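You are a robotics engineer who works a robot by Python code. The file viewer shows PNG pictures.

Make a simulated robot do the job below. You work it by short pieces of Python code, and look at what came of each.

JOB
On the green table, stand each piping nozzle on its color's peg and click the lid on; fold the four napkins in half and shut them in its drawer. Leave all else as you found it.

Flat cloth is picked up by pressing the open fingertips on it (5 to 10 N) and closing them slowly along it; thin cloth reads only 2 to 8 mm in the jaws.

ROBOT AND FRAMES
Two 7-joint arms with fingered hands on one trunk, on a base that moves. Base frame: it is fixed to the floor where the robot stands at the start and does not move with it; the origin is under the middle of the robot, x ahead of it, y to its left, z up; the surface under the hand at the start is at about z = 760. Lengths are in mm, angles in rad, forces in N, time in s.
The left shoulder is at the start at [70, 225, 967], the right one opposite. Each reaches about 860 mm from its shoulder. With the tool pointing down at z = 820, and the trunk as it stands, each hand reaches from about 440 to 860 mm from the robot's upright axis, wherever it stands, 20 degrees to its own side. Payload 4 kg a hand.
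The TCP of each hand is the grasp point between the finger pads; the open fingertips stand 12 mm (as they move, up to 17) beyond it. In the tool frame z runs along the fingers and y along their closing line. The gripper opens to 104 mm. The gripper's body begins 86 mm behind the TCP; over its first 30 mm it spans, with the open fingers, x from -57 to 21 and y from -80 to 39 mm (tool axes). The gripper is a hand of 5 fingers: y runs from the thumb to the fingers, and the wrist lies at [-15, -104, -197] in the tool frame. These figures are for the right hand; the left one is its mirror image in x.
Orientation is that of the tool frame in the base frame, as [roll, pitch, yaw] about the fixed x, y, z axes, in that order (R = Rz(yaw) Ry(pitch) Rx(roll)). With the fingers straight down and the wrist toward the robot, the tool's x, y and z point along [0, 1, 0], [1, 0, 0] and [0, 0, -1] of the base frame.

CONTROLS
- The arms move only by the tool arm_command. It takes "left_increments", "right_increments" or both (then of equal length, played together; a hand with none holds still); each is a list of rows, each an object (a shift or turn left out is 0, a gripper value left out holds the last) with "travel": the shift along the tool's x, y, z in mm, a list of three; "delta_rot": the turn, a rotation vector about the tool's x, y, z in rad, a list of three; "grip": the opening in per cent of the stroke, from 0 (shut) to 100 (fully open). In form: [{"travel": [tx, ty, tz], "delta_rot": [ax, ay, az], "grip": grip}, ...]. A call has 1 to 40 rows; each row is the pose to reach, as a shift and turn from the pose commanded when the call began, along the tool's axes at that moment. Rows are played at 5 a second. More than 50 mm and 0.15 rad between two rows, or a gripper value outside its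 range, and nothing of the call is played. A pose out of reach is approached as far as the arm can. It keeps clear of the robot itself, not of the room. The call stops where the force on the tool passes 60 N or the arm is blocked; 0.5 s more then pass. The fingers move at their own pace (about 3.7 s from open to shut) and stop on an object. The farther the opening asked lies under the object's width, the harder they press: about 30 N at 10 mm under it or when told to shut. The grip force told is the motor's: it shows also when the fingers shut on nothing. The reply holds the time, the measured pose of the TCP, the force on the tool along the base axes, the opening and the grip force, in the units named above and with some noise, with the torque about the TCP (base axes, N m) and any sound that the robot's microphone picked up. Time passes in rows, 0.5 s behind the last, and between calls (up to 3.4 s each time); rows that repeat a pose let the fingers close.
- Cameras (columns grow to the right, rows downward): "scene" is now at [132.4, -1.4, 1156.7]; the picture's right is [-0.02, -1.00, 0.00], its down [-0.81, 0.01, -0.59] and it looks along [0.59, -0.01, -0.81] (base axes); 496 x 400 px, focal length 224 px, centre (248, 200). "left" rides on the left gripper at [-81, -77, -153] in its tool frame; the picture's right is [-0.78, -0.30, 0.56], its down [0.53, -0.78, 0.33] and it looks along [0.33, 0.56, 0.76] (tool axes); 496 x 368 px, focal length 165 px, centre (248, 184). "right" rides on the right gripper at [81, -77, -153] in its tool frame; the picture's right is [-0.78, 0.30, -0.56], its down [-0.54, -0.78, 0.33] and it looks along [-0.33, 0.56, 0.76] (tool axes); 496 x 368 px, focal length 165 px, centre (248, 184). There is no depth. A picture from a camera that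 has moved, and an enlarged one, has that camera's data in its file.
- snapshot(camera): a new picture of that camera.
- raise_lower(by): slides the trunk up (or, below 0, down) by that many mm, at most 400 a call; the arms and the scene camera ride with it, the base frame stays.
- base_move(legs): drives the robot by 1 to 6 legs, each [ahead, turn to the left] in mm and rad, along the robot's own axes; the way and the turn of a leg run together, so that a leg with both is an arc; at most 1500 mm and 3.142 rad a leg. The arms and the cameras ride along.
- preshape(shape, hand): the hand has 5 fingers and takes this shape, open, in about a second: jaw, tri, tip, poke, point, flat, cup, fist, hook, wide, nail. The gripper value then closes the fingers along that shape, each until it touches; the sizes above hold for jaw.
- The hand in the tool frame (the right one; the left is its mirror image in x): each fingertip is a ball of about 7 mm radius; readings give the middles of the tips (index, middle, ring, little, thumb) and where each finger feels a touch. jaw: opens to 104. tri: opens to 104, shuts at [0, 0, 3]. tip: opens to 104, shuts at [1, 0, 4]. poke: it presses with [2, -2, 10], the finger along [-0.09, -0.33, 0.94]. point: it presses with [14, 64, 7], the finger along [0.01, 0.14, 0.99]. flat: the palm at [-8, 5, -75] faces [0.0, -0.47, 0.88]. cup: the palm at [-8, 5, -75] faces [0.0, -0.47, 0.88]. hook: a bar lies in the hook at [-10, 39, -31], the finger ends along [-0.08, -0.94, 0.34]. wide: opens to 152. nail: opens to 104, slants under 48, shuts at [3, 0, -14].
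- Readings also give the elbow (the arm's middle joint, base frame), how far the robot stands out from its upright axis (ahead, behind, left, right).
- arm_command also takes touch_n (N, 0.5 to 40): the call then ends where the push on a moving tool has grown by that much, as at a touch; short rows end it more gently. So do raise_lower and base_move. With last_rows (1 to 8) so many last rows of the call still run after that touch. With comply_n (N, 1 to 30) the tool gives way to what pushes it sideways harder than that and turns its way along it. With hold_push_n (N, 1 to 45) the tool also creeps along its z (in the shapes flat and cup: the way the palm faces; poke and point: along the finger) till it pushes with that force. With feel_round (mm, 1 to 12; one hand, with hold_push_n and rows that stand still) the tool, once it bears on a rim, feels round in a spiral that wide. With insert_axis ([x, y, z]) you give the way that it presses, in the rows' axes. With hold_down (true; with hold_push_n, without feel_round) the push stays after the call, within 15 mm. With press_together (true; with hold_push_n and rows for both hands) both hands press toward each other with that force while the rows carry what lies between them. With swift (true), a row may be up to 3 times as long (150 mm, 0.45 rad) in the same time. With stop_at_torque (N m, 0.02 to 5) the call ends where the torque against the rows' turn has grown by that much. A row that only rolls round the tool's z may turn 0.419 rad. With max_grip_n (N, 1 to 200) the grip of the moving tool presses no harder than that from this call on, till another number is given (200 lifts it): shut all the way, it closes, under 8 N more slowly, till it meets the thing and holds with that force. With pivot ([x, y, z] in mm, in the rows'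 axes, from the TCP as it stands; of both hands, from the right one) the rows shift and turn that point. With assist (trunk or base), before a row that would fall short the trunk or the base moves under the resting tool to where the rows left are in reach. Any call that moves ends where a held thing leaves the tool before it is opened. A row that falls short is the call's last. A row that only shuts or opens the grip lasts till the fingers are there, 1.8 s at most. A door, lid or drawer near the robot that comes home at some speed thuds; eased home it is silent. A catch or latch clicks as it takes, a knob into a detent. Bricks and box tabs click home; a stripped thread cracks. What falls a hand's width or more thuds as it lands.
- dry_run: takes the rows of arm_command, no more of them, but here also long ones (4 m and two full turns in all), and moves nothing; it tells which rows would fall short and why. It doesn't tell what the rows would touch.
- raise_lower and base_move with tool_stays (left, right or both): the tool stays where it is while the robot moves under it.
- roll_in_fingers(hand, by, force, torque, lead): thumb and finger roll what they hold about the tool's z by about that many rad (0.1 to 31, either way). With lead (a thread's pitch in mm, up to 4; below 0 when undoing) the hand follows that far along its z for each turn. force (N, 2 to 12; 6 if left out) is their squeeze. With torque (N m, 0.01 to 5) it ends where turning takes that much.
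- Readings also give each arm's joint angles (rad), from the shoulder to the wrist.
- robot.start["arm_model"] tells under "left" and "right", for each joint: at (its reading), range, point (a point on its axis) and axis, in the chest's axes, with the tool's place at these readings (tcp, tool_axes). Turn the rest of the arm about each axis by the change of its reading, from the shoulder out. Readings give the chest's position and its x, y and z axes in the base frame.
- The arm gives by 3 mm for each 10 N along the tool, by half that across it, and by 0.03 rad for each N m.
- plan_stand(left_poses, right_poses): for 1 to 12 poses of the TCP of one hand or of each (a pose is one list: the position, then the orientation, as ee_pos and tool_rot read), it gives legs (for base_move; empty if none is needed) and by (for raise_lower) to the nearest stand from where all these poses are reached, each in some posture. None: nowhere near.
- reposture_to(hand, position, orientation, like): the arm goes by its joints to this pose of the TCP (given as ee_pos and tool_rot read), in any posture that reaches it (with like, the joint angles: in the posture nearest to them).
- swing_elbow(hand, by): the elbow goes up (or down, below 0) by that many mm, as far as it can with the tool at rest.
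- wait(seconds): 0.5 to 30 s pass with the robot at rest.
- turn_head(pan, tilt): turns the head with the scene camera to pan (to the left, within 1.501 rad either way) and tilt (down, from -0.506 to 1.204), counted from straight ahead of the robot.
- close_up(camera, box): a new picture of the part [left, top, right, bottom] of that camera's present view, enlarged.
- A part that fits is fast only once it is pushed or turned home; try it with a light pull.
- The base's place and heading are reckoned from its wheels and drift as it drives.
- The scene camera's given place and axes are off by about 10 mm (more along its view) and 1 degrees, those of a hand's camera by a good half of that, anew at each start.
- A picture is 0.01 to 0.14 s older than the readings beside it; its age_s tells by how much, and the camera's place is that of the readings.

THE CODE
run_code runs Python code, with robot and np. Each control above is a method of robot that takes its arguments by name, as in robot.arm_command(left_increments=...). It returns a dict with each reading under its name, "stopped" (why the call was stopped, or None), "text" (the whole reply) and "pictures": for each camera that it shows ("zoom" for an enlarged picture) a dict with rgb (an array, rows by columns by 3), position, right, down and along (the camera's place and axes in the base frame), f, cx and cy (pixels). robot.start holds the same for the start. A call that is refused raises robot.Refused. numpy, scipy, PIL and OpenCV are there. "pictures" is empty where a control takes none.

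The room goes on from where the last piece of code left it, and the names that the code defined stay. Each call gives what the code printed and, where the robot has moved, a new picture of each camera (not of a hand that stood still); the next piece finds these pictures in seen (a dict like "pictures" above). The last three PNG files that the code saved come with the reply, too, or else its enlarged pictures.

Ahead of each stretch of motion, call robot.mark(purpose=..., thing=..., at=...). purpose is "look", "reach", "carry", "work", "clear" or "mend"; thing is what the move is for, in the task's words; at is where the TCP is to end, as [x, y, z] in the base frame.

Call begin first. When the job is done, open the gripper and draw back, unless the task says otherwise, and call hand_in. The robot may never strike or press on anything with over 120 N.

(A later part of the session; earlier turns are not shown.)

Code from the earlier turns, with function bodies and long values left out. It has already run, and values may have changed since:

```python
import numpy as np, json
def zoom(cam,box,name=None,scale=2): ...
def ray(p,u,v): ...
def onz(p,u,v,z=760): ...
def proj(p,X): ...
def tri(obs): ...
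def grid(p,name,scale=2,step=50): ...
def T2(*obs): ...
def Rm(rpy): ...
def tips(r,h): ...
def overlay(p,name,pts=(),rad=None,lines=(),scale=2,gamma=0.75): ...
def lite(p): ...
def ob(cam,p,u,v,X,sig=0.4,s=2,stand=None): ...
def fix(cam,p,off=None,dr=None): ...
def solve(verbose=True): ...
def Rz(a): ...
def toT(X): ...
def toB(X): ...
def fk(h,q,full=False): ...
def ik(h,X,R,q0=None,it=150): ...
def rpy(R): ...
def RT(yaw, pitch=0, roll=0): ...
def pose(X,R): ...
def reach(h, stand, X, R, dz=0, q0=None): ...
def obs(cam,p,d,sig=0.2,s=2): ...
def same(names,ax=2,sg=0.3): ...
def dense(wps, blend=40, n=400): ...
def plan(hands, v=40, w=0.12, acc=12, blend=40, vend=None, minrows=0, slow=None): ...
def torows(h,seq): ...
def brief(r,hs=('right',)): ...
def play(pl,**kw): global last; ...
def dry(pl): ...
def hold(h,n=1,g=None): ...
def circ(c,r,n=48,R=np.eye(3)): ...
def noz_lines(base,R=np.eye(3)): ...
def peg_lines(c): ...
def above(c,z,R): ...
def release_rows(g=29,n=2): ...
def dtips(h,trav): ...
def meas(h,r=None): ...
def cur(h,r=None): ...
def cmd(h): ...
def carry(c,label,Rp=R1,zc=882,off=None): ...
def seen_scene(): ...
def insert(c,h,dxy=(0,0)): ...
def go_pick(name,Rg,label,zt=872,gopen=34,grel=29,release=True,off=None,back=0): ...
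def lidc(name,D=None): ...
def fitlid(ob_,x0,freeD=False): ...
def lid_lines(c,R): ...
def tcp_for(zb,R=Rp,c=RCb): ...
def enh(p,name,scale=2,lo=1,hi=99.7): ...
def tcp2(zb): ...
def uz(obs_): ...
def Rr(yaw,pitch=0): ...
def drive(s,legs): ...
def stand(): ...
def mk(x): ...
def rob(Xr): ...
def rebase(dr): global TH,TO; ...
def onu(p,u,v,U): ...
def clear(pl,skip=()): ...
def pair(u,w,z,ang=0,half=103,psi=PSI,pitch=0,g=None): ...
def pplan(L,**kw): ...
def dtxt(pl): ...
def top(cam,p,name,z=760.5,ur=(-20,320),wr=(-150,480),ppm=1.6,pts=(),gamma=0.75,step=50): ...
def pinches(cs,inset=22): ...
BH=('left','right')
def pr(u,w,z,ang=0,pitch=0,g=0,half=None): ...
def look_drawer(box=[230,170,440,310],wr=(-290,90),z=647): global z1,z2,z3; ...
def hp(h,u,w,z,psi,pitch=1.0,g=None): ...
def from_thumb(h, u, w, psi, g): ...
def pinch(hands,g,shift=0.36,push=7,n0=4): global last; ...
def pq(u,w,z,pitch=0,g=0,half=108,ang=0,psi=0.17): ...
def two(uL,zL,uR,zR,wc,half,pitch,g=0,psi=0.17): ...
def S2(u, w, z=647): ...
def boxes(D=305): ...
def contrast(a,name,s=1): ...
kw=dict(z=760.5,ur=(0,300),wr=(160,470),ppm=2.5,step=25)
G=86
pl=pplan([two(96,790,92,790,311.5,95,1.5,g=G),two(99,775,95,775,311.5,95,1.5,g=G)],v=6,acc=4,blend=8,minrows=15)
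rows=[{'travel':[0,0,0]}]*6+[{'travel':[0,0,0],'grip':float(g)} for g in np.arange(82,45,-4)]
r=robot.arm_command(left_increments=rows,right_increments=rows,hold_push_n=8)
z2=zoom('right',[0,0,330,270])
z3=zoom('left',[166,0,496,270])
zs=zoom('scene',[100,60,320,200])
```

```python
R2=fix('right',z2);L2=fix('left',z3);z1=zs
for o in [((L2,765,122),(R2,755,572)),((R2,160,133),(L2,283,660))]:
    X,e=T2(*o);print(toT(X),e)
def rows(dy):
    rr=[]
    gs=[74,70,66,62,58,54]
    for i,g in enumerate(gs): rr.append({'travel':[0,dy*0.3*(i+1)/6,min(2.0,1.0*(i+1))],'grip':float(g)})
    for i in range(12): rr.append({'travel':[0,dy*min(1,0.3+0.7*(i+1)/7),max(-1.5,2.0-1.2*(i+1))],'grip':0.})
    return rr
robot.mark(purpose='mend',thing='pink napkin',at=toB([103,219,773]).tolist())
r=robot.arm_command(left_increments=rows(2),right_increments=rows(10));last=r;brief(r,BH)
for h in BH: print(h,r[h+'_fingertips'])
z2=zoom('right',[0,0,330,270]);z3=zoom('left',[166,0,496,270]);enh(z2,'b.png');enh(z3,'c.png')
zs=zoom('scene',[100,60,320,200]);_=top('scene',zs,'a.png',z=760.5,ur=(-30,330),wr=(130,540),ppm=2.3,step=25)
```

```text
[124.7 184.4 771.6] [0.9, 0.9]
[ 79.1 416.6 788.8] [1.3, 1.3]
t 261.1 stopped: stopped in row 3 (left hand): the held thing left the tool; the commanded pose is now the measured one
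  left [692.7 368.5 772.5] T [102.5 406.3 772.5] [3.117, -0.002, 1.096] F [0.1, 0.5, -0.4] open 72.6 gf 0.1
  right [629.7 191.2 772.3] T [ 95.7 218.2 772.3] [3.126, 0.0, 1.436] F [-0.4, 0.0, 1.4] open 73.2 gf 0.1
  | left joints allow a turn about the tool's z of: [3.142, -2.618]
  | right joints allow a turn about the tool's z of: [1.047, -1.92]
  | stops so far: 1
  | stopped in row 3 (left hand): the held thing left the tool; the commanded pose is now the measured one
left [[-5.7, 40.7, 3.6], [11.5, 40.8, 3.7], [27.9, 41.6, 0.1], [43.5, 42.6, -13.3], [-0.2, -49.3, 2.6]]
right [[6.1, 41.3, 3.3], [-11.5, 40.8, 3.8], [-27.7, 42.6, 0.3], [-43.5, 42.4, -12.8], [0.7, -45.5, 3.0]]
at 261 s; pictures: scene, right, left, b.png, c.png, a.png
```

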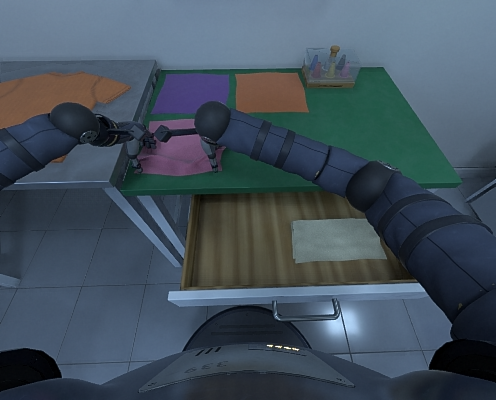

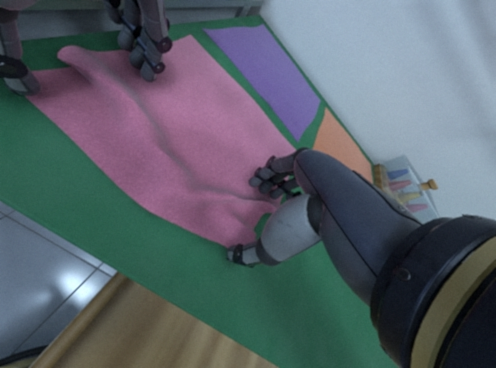

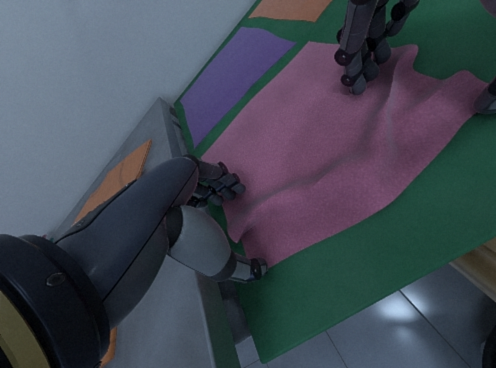

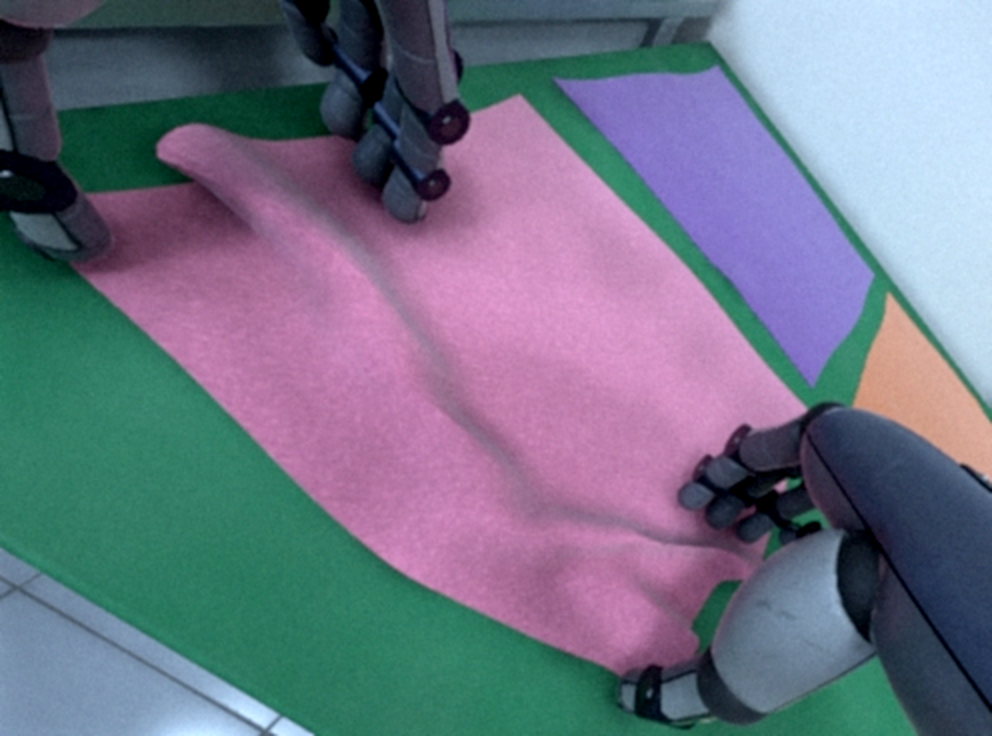

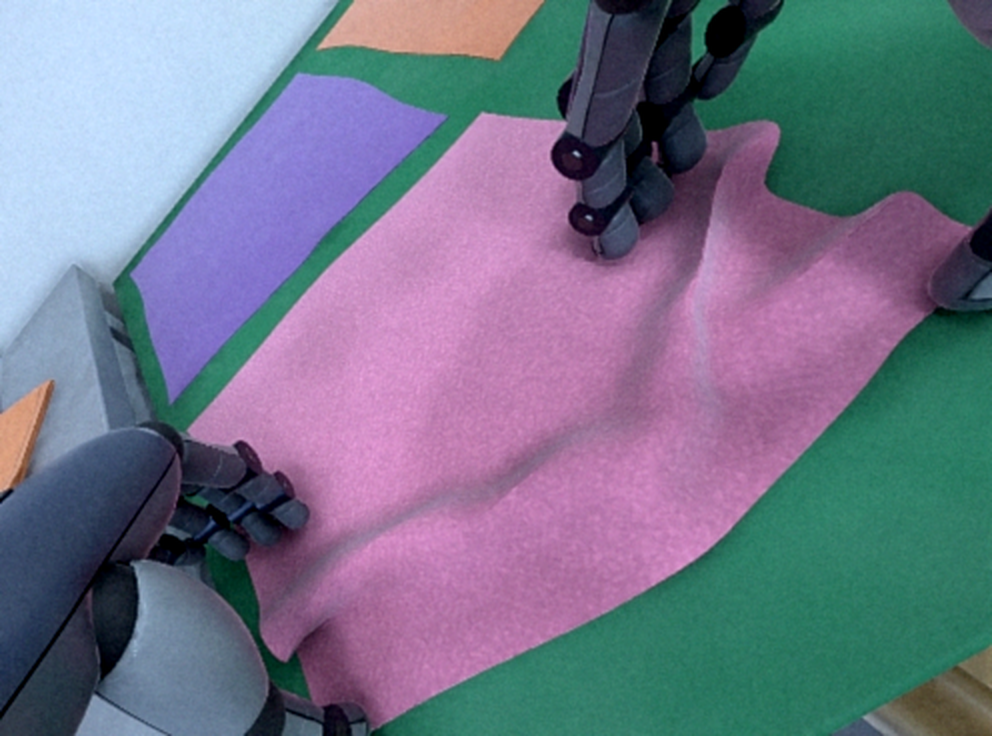

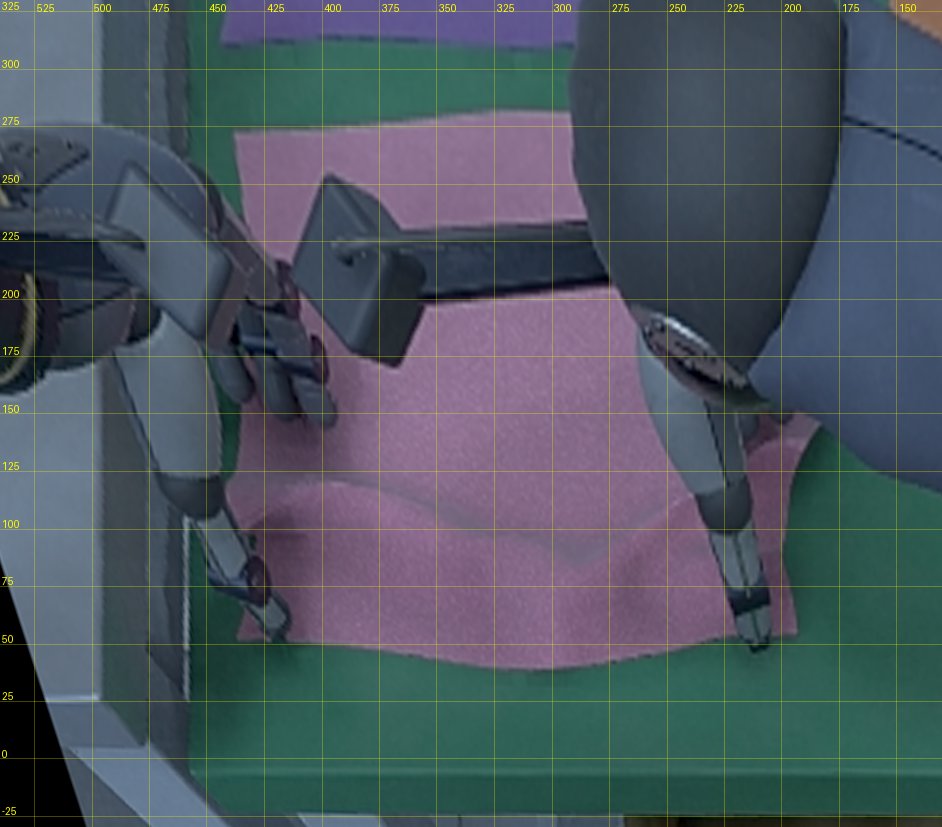

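```python
def rows(dy,n=15):
    return [{'travel':[0,dy*min(1,(i+1)/10),-2.2*min(1,(i+1)/1.)],'grip':0.} for i in range(n)]
robot.mark(purpose='mend',thing='pink napkin',at=toB([103,219,774]).tolist())
r=robot.arm_command(left_increments=rows(0),right_increments=rows(7));last=r;brief(r,BH)
for h in BH: print(h,r[h+'_fingertips'])
z2=zoom('right',[0,0,330,270]);z3=zoom('left',[166,0,496,270]);enh(z2,'b.png');enh(z3,'c.png')
zs=zoom('scene',[100,60,320,200]);_=top('scene',zs,'a.png',z=760.5,ur=(-30,330),wr=(130,540),ppm=2.3,step=25)
```

```text
t 264.8 stopped: None
  left [692.5 368.6 775.3] T [102.3 406.3 775.3] [3.115, -0.002, 1.096] F [-0.9, -1.0, 0.9] open 0.0 gf 30.2
  right [636.7 190.  775.7] T [102.7 219.2 775.7] [3.126, 0.0, 1.436] F [-0.2, 0.7, 0.1] open 0.0 gf 29.7
  | left_mean force: [-0.79, 0.09, 0.26]
  | right_mean force: [-1.09, 0.72, 1.86]
  | left joints allow a turn about the tool's z of: [3.142, -2.618]
  | right joints allow a turn about the tool's z of: [1.047, -1.92]
  | stops so far: 1
left [[-6.9, 4.2, 4.5], [10.5, -1.9, 3.7], [26.2, -1.1, -0.2], [41.8, 1.8, -12.1], [-2.1, -7.6, 3.3]]
right [[5.6, 0.8, 3.3], [-9.9, 0.1, 4.1], [-27.0, -0.4, 0.8], [-42.8, 40.4, -11.7], [-1.3, -1.4, 1.4]]
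at 265 s; pictures: scene, right, left, b.png, c.png, a.png
```

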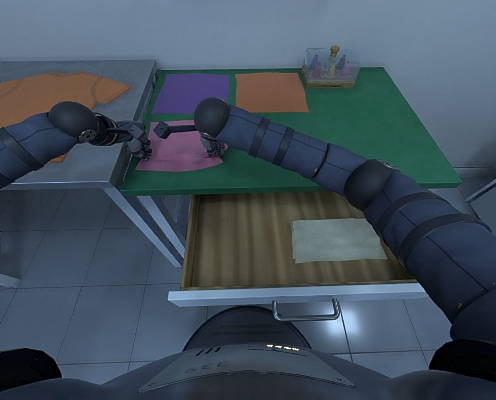

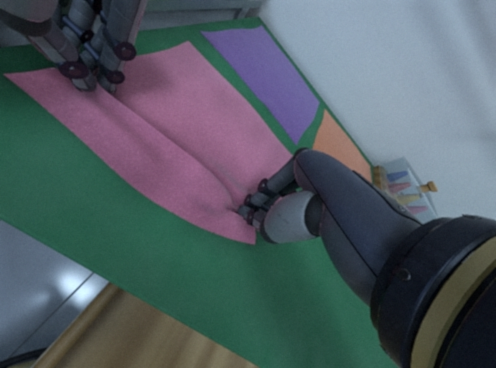

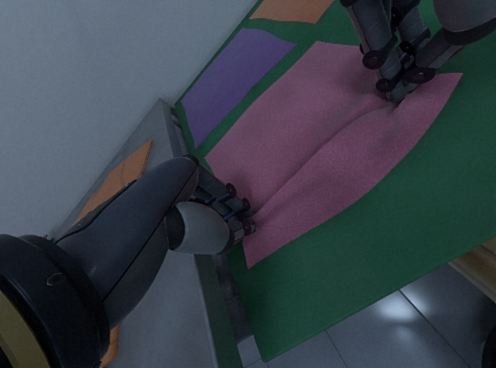

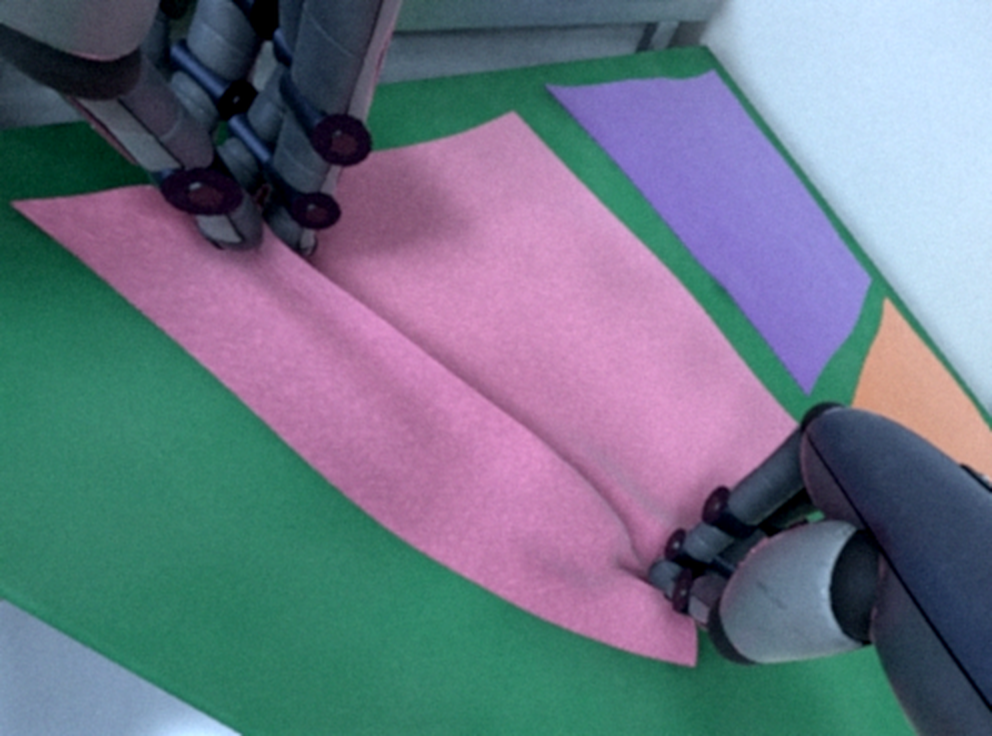

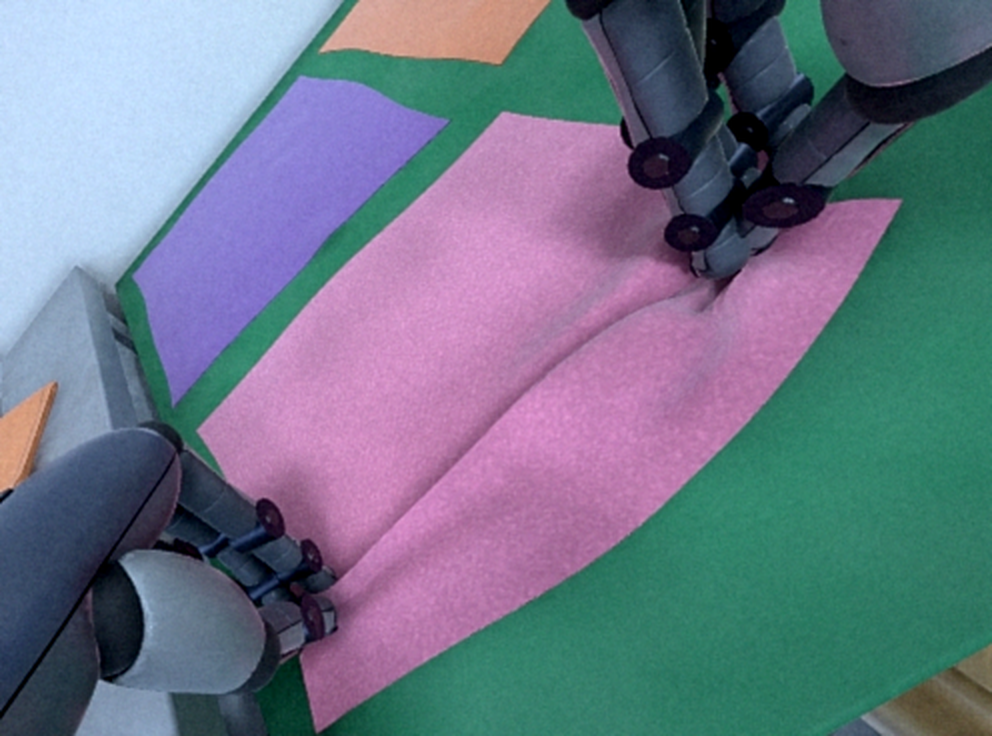

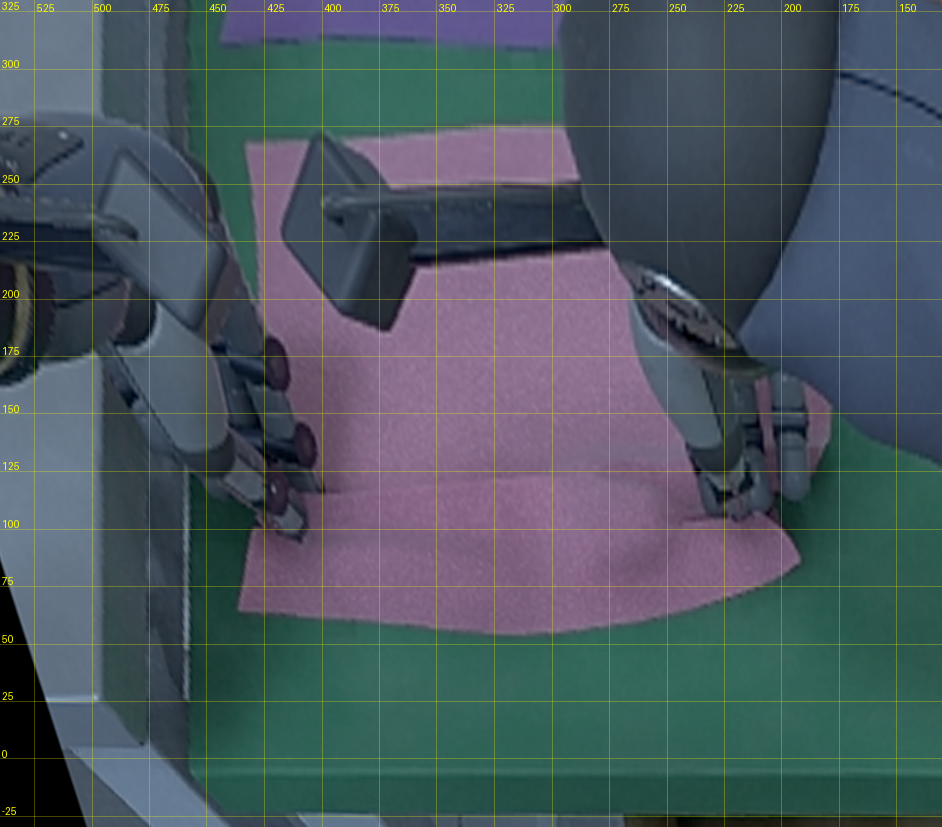

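```python
HF=93.5
L=[pq(96,311,810,1,0,half=HF)]
pl=pplan(L,v=14,acc=5,vend=10)
clear(pl)
robot.mark(purpose='carry',thing='pink napkin',at=toB([-178,18,870]).tolist())
r=play(pl)
z2=zoom('right',[0,0,330,270]);z3=zoom('left',[166,0,496,270]);enh(z2,'b.png');enh(z3,'c.png')
L=[pq(70,265,865,-2,0,half=HF),pq(20,150,900,-8,0,half=HF),pq(-70,117,900,-16,0,half=HF),pq(-180,117,860,-22,0,half=HF)]
pl=pplan(L,v=36,acc=9,blend=50);clear(pl);print(dtxt(pl)[:300])
```

```text
left {'table': (11, 0, (-0.0, -22.0, 2.0)), 'nb': (12, 0, (43.0, 20.0, -15.0))}
right {'table': (10, 0, (0.0, 22.0, 3.0))}
t 266.3 stopped: None
  left [685.6 368.5 809.7] T [ 95.7 404.1 809.7] [3.122, 0.0, 1.094] F [-0.8, 0.0, -0.4] open 0.0 gf 30.6
  right [629.8 190.8 809.3] T [ 95.9 217.9 809.3] [3.124, -0.002, 1.436] F [0.5, -0.8, -0.6] open 0.0 gf 9.7
  | left joints allow a turn about the tool's z of: [3.142, -2.618]
  | right joints allow a turn about the tool's z of: [1.222, -2.094]
  | stops so far: 1
left {'table': (46, 0, (-0.0, 22.0, 3.0)), 'nb': (31, 0, (43.0, 20.0, -15.0))}
right {'table': (45, 0, (0.0, 22.0, 3.0))}
every row is in reach
at 266 s; pictures: scene, right, left, b.png, c.png
```

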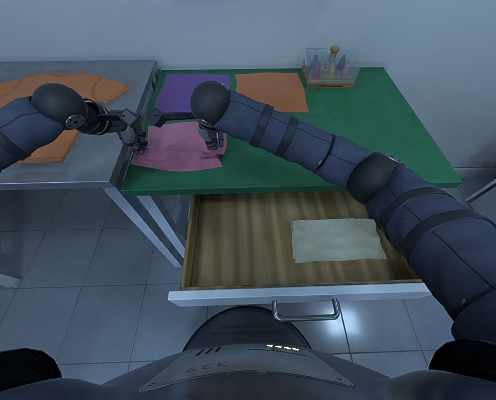

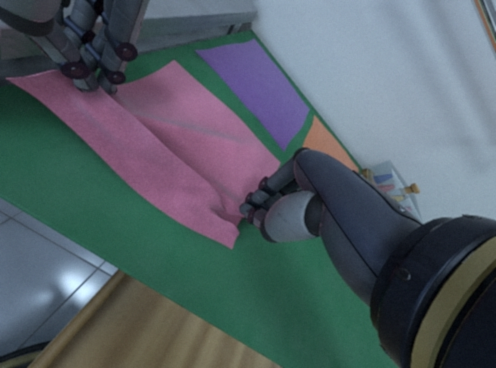

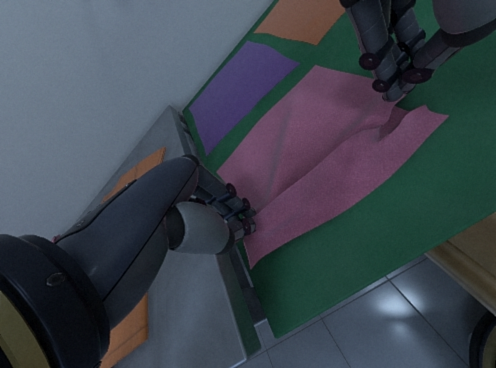

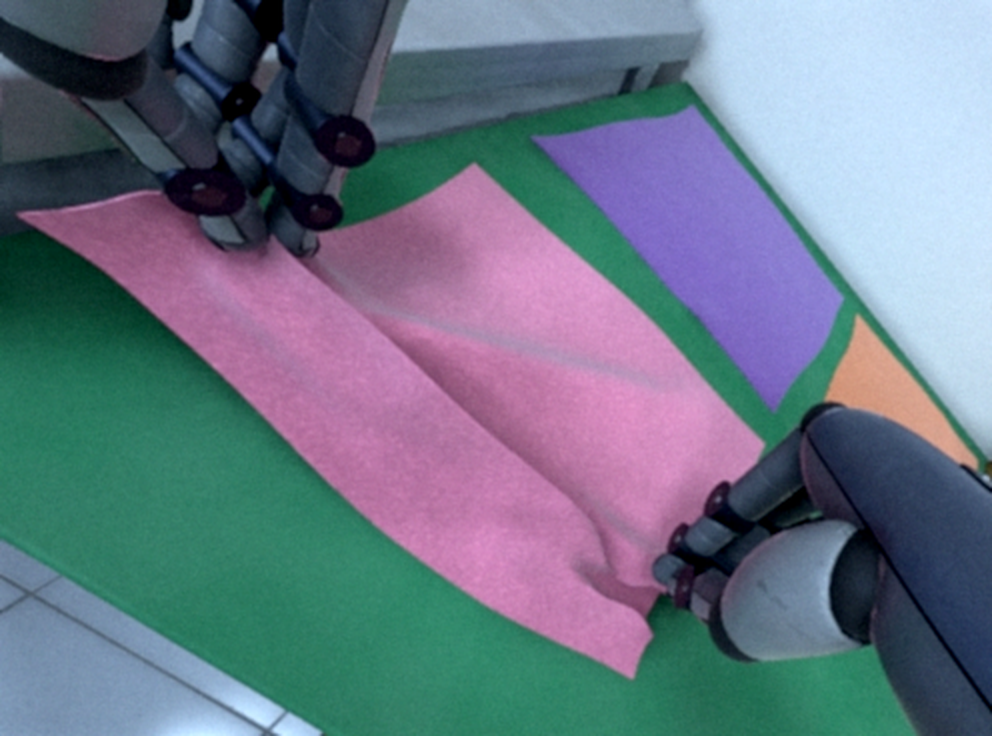

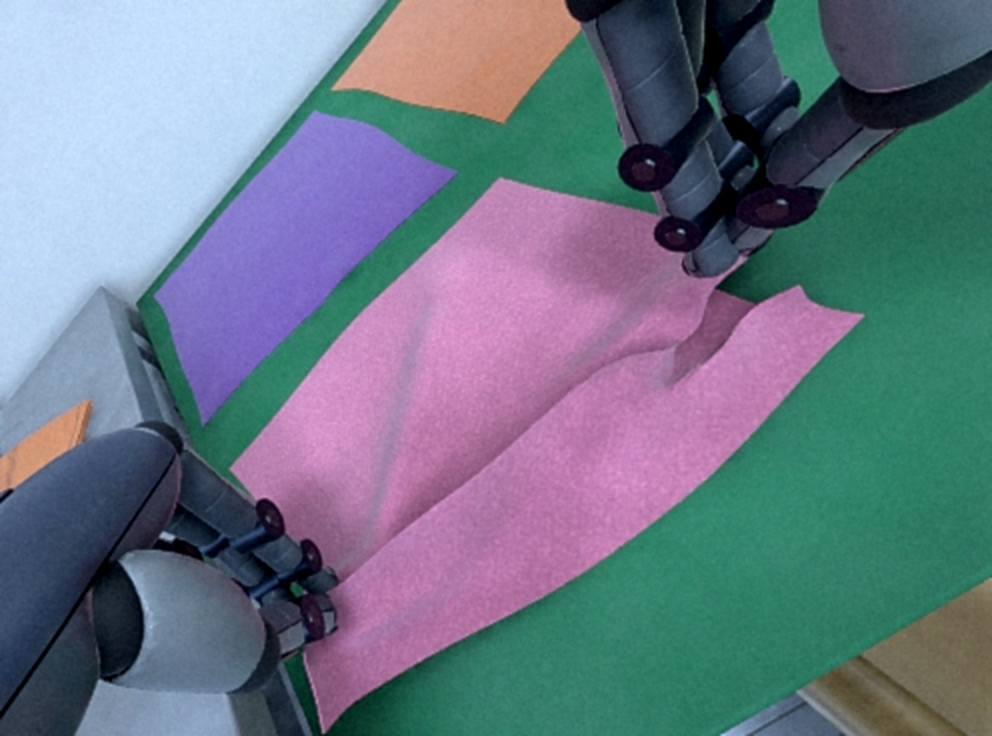

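```python
za=zoom('left',[340,30,496,146]);enh(za,'a.png')
zb=zoom('right',[160,150,300,260]);enh(zb,'b.png')
zs=zoom('scene',[120,90,260,190]);_=top('scene',zs,'c.png',z=760.5,ur=(0,300),wr=(150,480),ppm=2.8,step=25)
print(last['right_fingertips'])
```

```text
[[2.7, 3.6, 4.0], [-12.1, 1.2, 3.0], [-26.9, 2.8, 0.4], [-43.8, 40.4, -12.3], [-2.8, 0.0, 0.2]]
at 266 s; pictures: a.png, b.png, c.png
```

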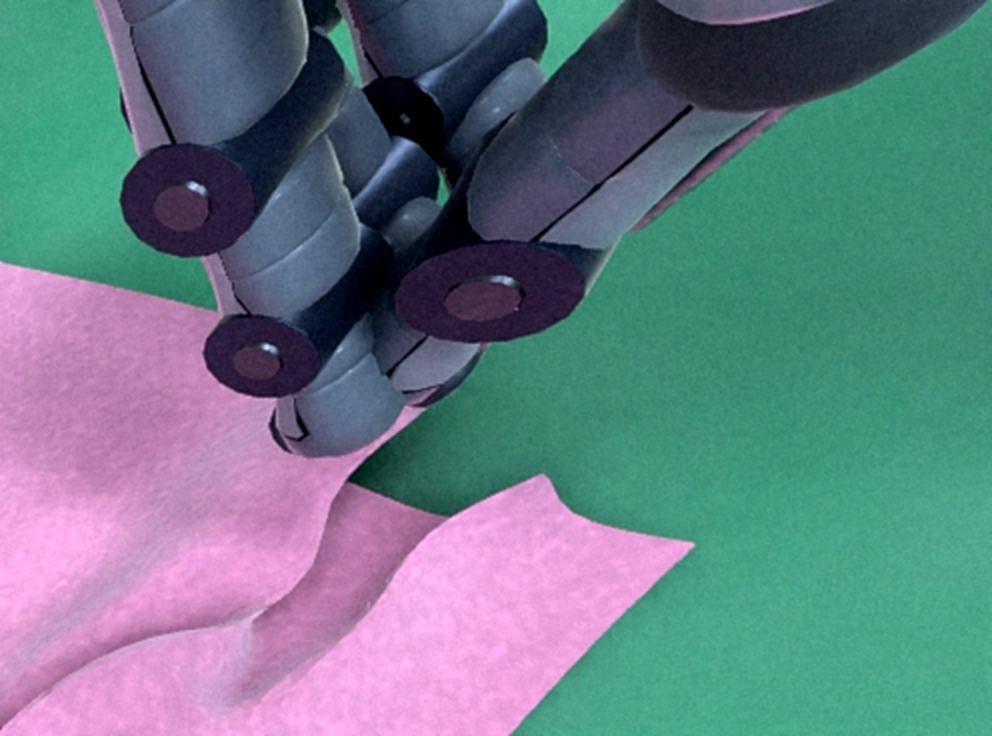

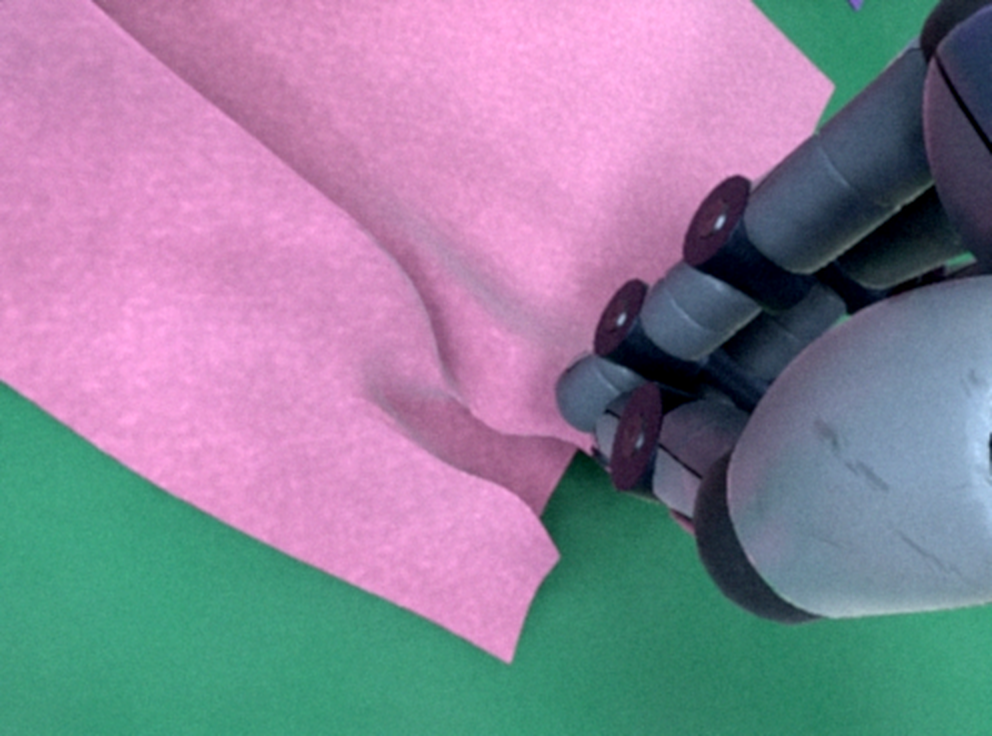

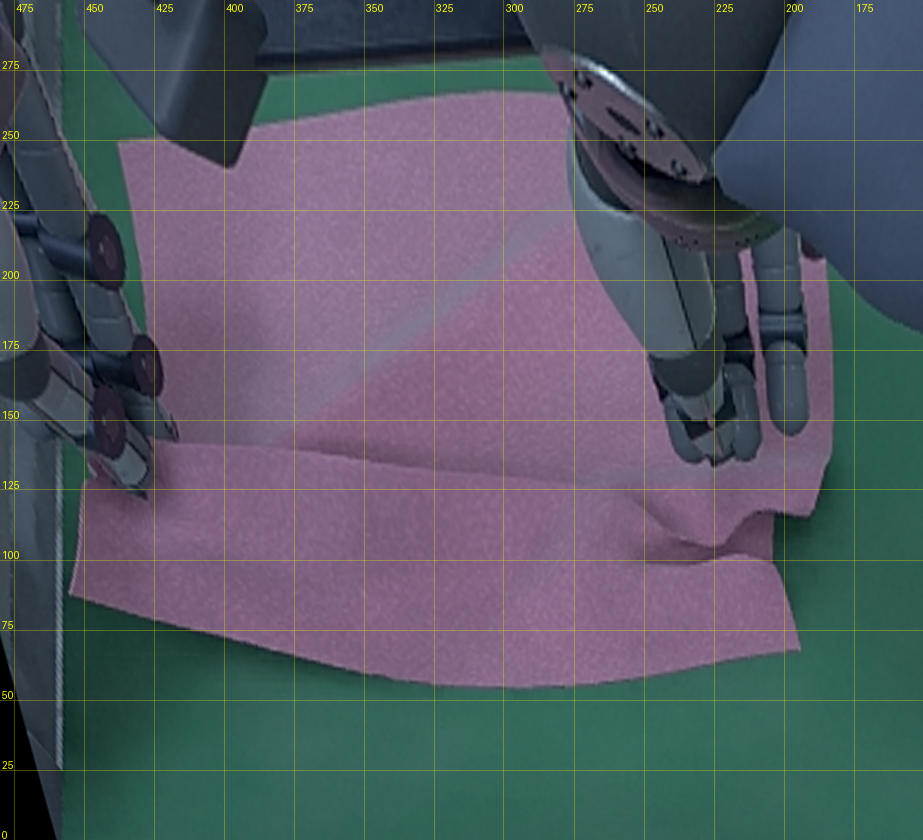

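```python
G=52
uR,wR=from_thumb('right',82,212,0.17,G);print(uR,wR)
pl=plan({'right':[hp('right',uR-2,wR,800,0.17,0.5,G),hp('right',uR,wR,777,0.17,0.5,G)]},v=6,acc=4,blend=8,minrows=10)
clear(pl)
robot.mark(purpose='mend',thing='pink napkin',at=toB([uR,wR,772]).tolist())
r=play(pl)
r=pinch(('right',),G,shift=0.3,push=8,n0=6)
z2=zoom('right',[160,150,300,260]);z3=zoom('left',[340,30,496,146]);enh(z2,'b.png');enh(z3,'a.png')
zs=zoom('scene',[120,90,260,190]);_=top('scene',zs,'c.png',z=760.5,ur=(0,300),wr=(150,480),ppm=2.8,step=25)
```

```text
116.534890232511 217.92814951130754
right {'table': (7, 9, (0.0, 22.0, 3.0))}
t 268.7 stopped: None
  right [649.2 184.5 776.4] T [116.3 217.7 776.4] [3.135, -0.003, 1.438] F [0.5, 0.3, 1.6] open 54.6 gf 0.1
  | right joints allow a turn about the tool's z of: [1.047, -1.745]
  | stops so far: 1
t 272.8 stopped: None
  right [632.6 187.8 771.7] T [ 99.4 215.9 771.7] [3.133, -0.003, 1.44] F [-1.9, 0.1, 8.5] open 9.6 gf 29.9
  | left_mean force: [0.19, -0.73, -0.13]
  | right_mean force: [1.06, -0.09, 6.93]
  | right joints allow a turn about the tool's z of: [1.047, -1.92]
  | stops so far: 1
right [[6.1, 10.8, 1.1], [-12.1, 2.8, 2.5], [-26.2, 6.5, 0.2], [-42.1, 10.0, -12.4], [0.9, -4.1, -0.8]]
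at 274 s; pictures: scene, right, b.png, a.png, c.png
```

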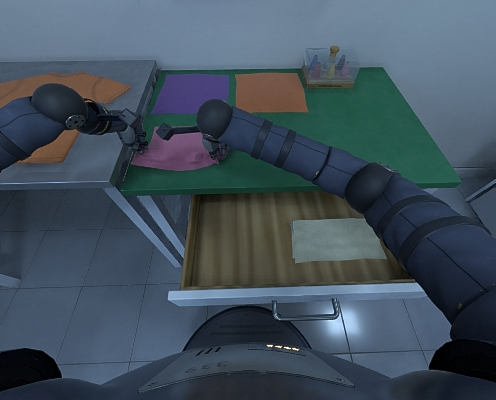

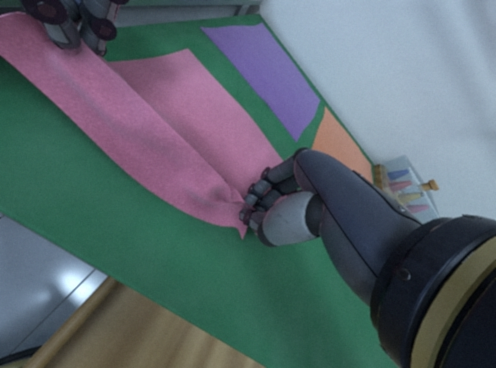

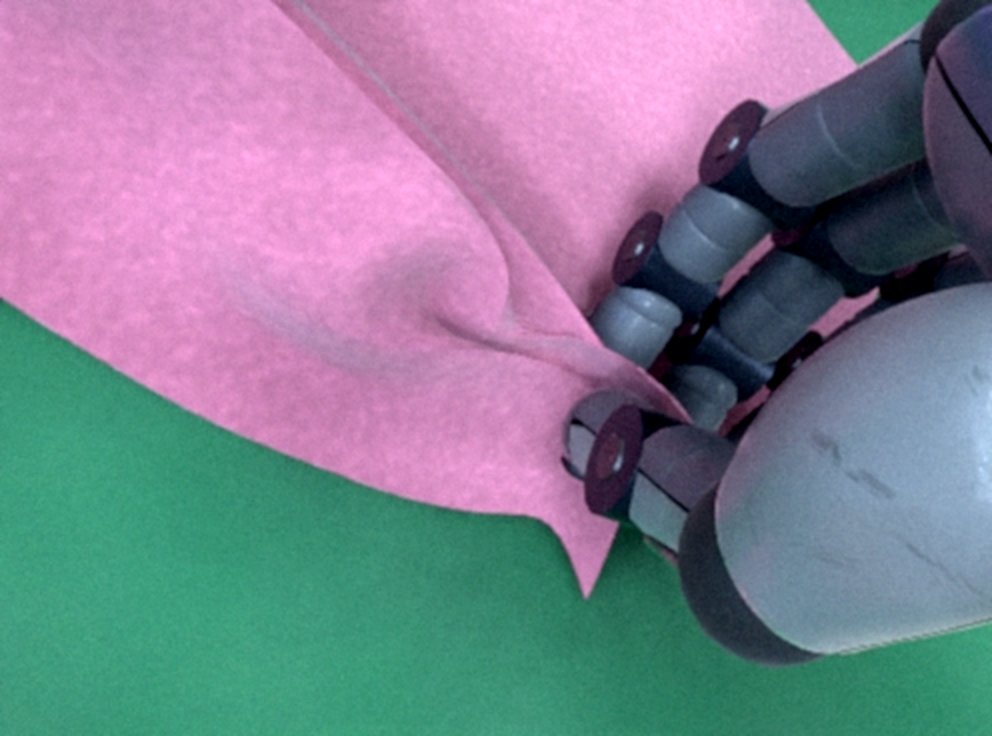

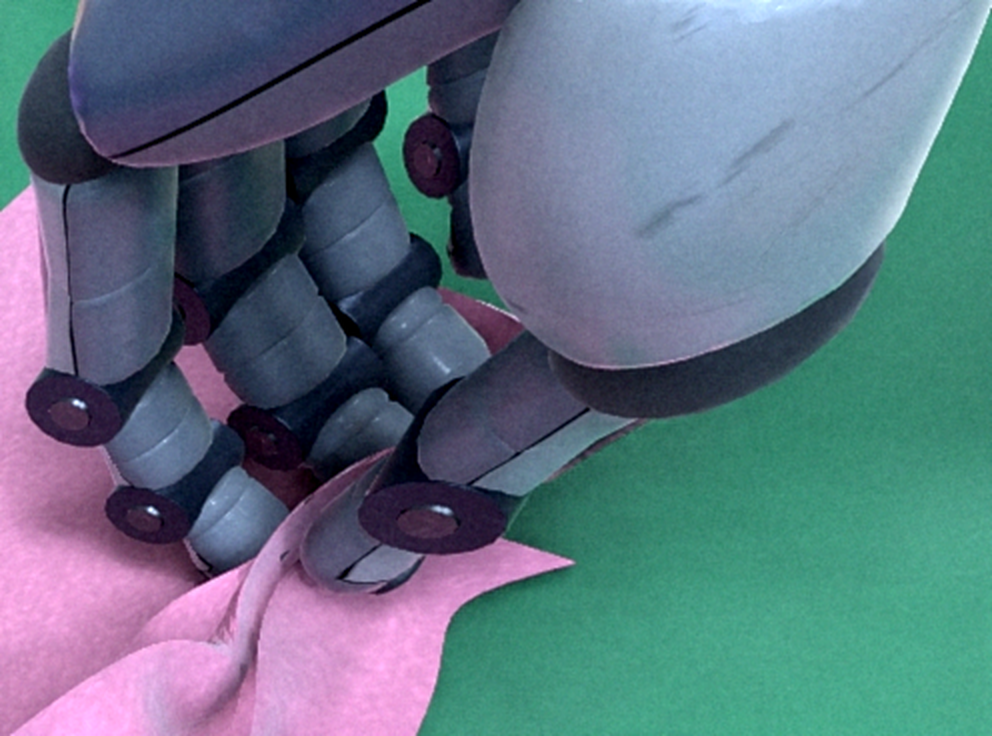

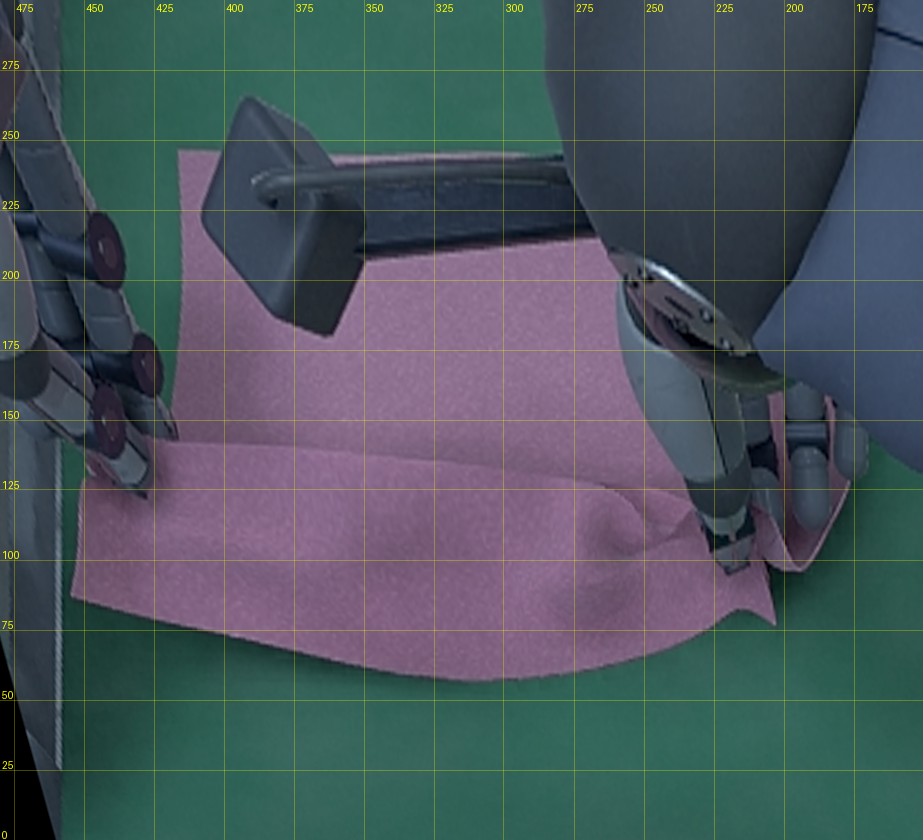

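```python
HF=94.5
L=[two(94,820,95,805,309,HF,0.5),two(70,870,70,845,260,HF,-2),two(20,900,20,872,150,HF,-8),two(-70,900,-70,872,117,HF,-15),two(-180,862,-180,834,117,HF,-20)]
pl=pplan(L,v=34,acc=8,blend=45,slow={0:14});clear(pl);t=dtxt(pl);print(len(pl['left']),t[:200])
if 'every row' in t:
    robot.mark(purpose='carry',thing='pink napkin',at=toB([-180,22,834]).tolist())
    r=play(pl)
    z1=zoom('scene',[160,170,370,310]);z2=zoom('right',[0,0,400,368]);z3=zoom('left',[96,0,496,368]);enh(z1,'a.png');enh(z2,'b.png');enh(z3,'c.png')
```

```text
left {'table': (42, 0, (-0.0, 22.0, 3.0)), 'nb': (26, 0, (43.0, 20.0, -15.0))}
right {'table': (4, 0, (0.0, 22.0, 3.0))}
18 right hand would fall short: row 17, 18 (row 17: joint 4 at its end (1 is at the shoulder); short by 4.0 mm and 0.0 rad; the last pose is in reach with the trunk moved by 50.0 mm; with assist the robo
at 274 s; pictures: scene
```

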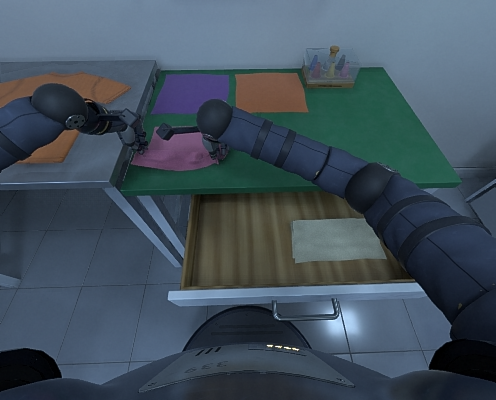

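```python
L=[two(94,820,95,805,309,HF,0.5),two(70,870,70,845,260,HF,-2),two(20,900,20,872,150,HF,-9),two(-70,900,-70,872,117,HF,-18),two(-180,858,-180,830,117,HF,-25)]
pl=pplan(L,v=34,acc=8,blend=45,slow={0:14});clear(pl);t=dtxt(pl);print(len(pl['left']),t[:200])
if 'every row' in t:
    robot.mark(purpose='carry',thing='pink napkin',at=toB([-180,22,830]).tolist())
    r=play(pl)
    z1=zoom('scene',[160,170,370,310]);z2=zoom('right',[0,0,400,368]);z3=zoom('left',[96,0,496,368]);enh(z1,'a.png');enh(z2,'b.png');enh(z3,'c.png')
```

```text
left {'table': (42, 0, (-0.0, 22.0, 3.0)), 'nb': (26, 0, (43.0, 20.0, -15.0))}
right {'table': (4, 0, (0.0, 22.0, 3.0))}
18 every row is in reach
t 277.7 stopped: None
  left [364.6 268.2 857.7] T [-180.3  212.1  857.7] [-2.709, 0.068, 1.115] F [0.4, -0.8, 0.8] open 0.0 gf 30.2
  right [309.9  87.2 830.3] T [-178.1   23.   830.3] [-2.709, -0.068, 1.421] F [0.0, -0.3, 0.6] open 1.5 gf 30.5
  | left joints allow a turn about the tool's z of: [4.363, -2.269]
  | right joints allow a turn about the tool's z of: [2.269, -4.363]
  | stops so far: 1
at 279 s; pictures: scene, right, left, a.png, b.png, c.png
```

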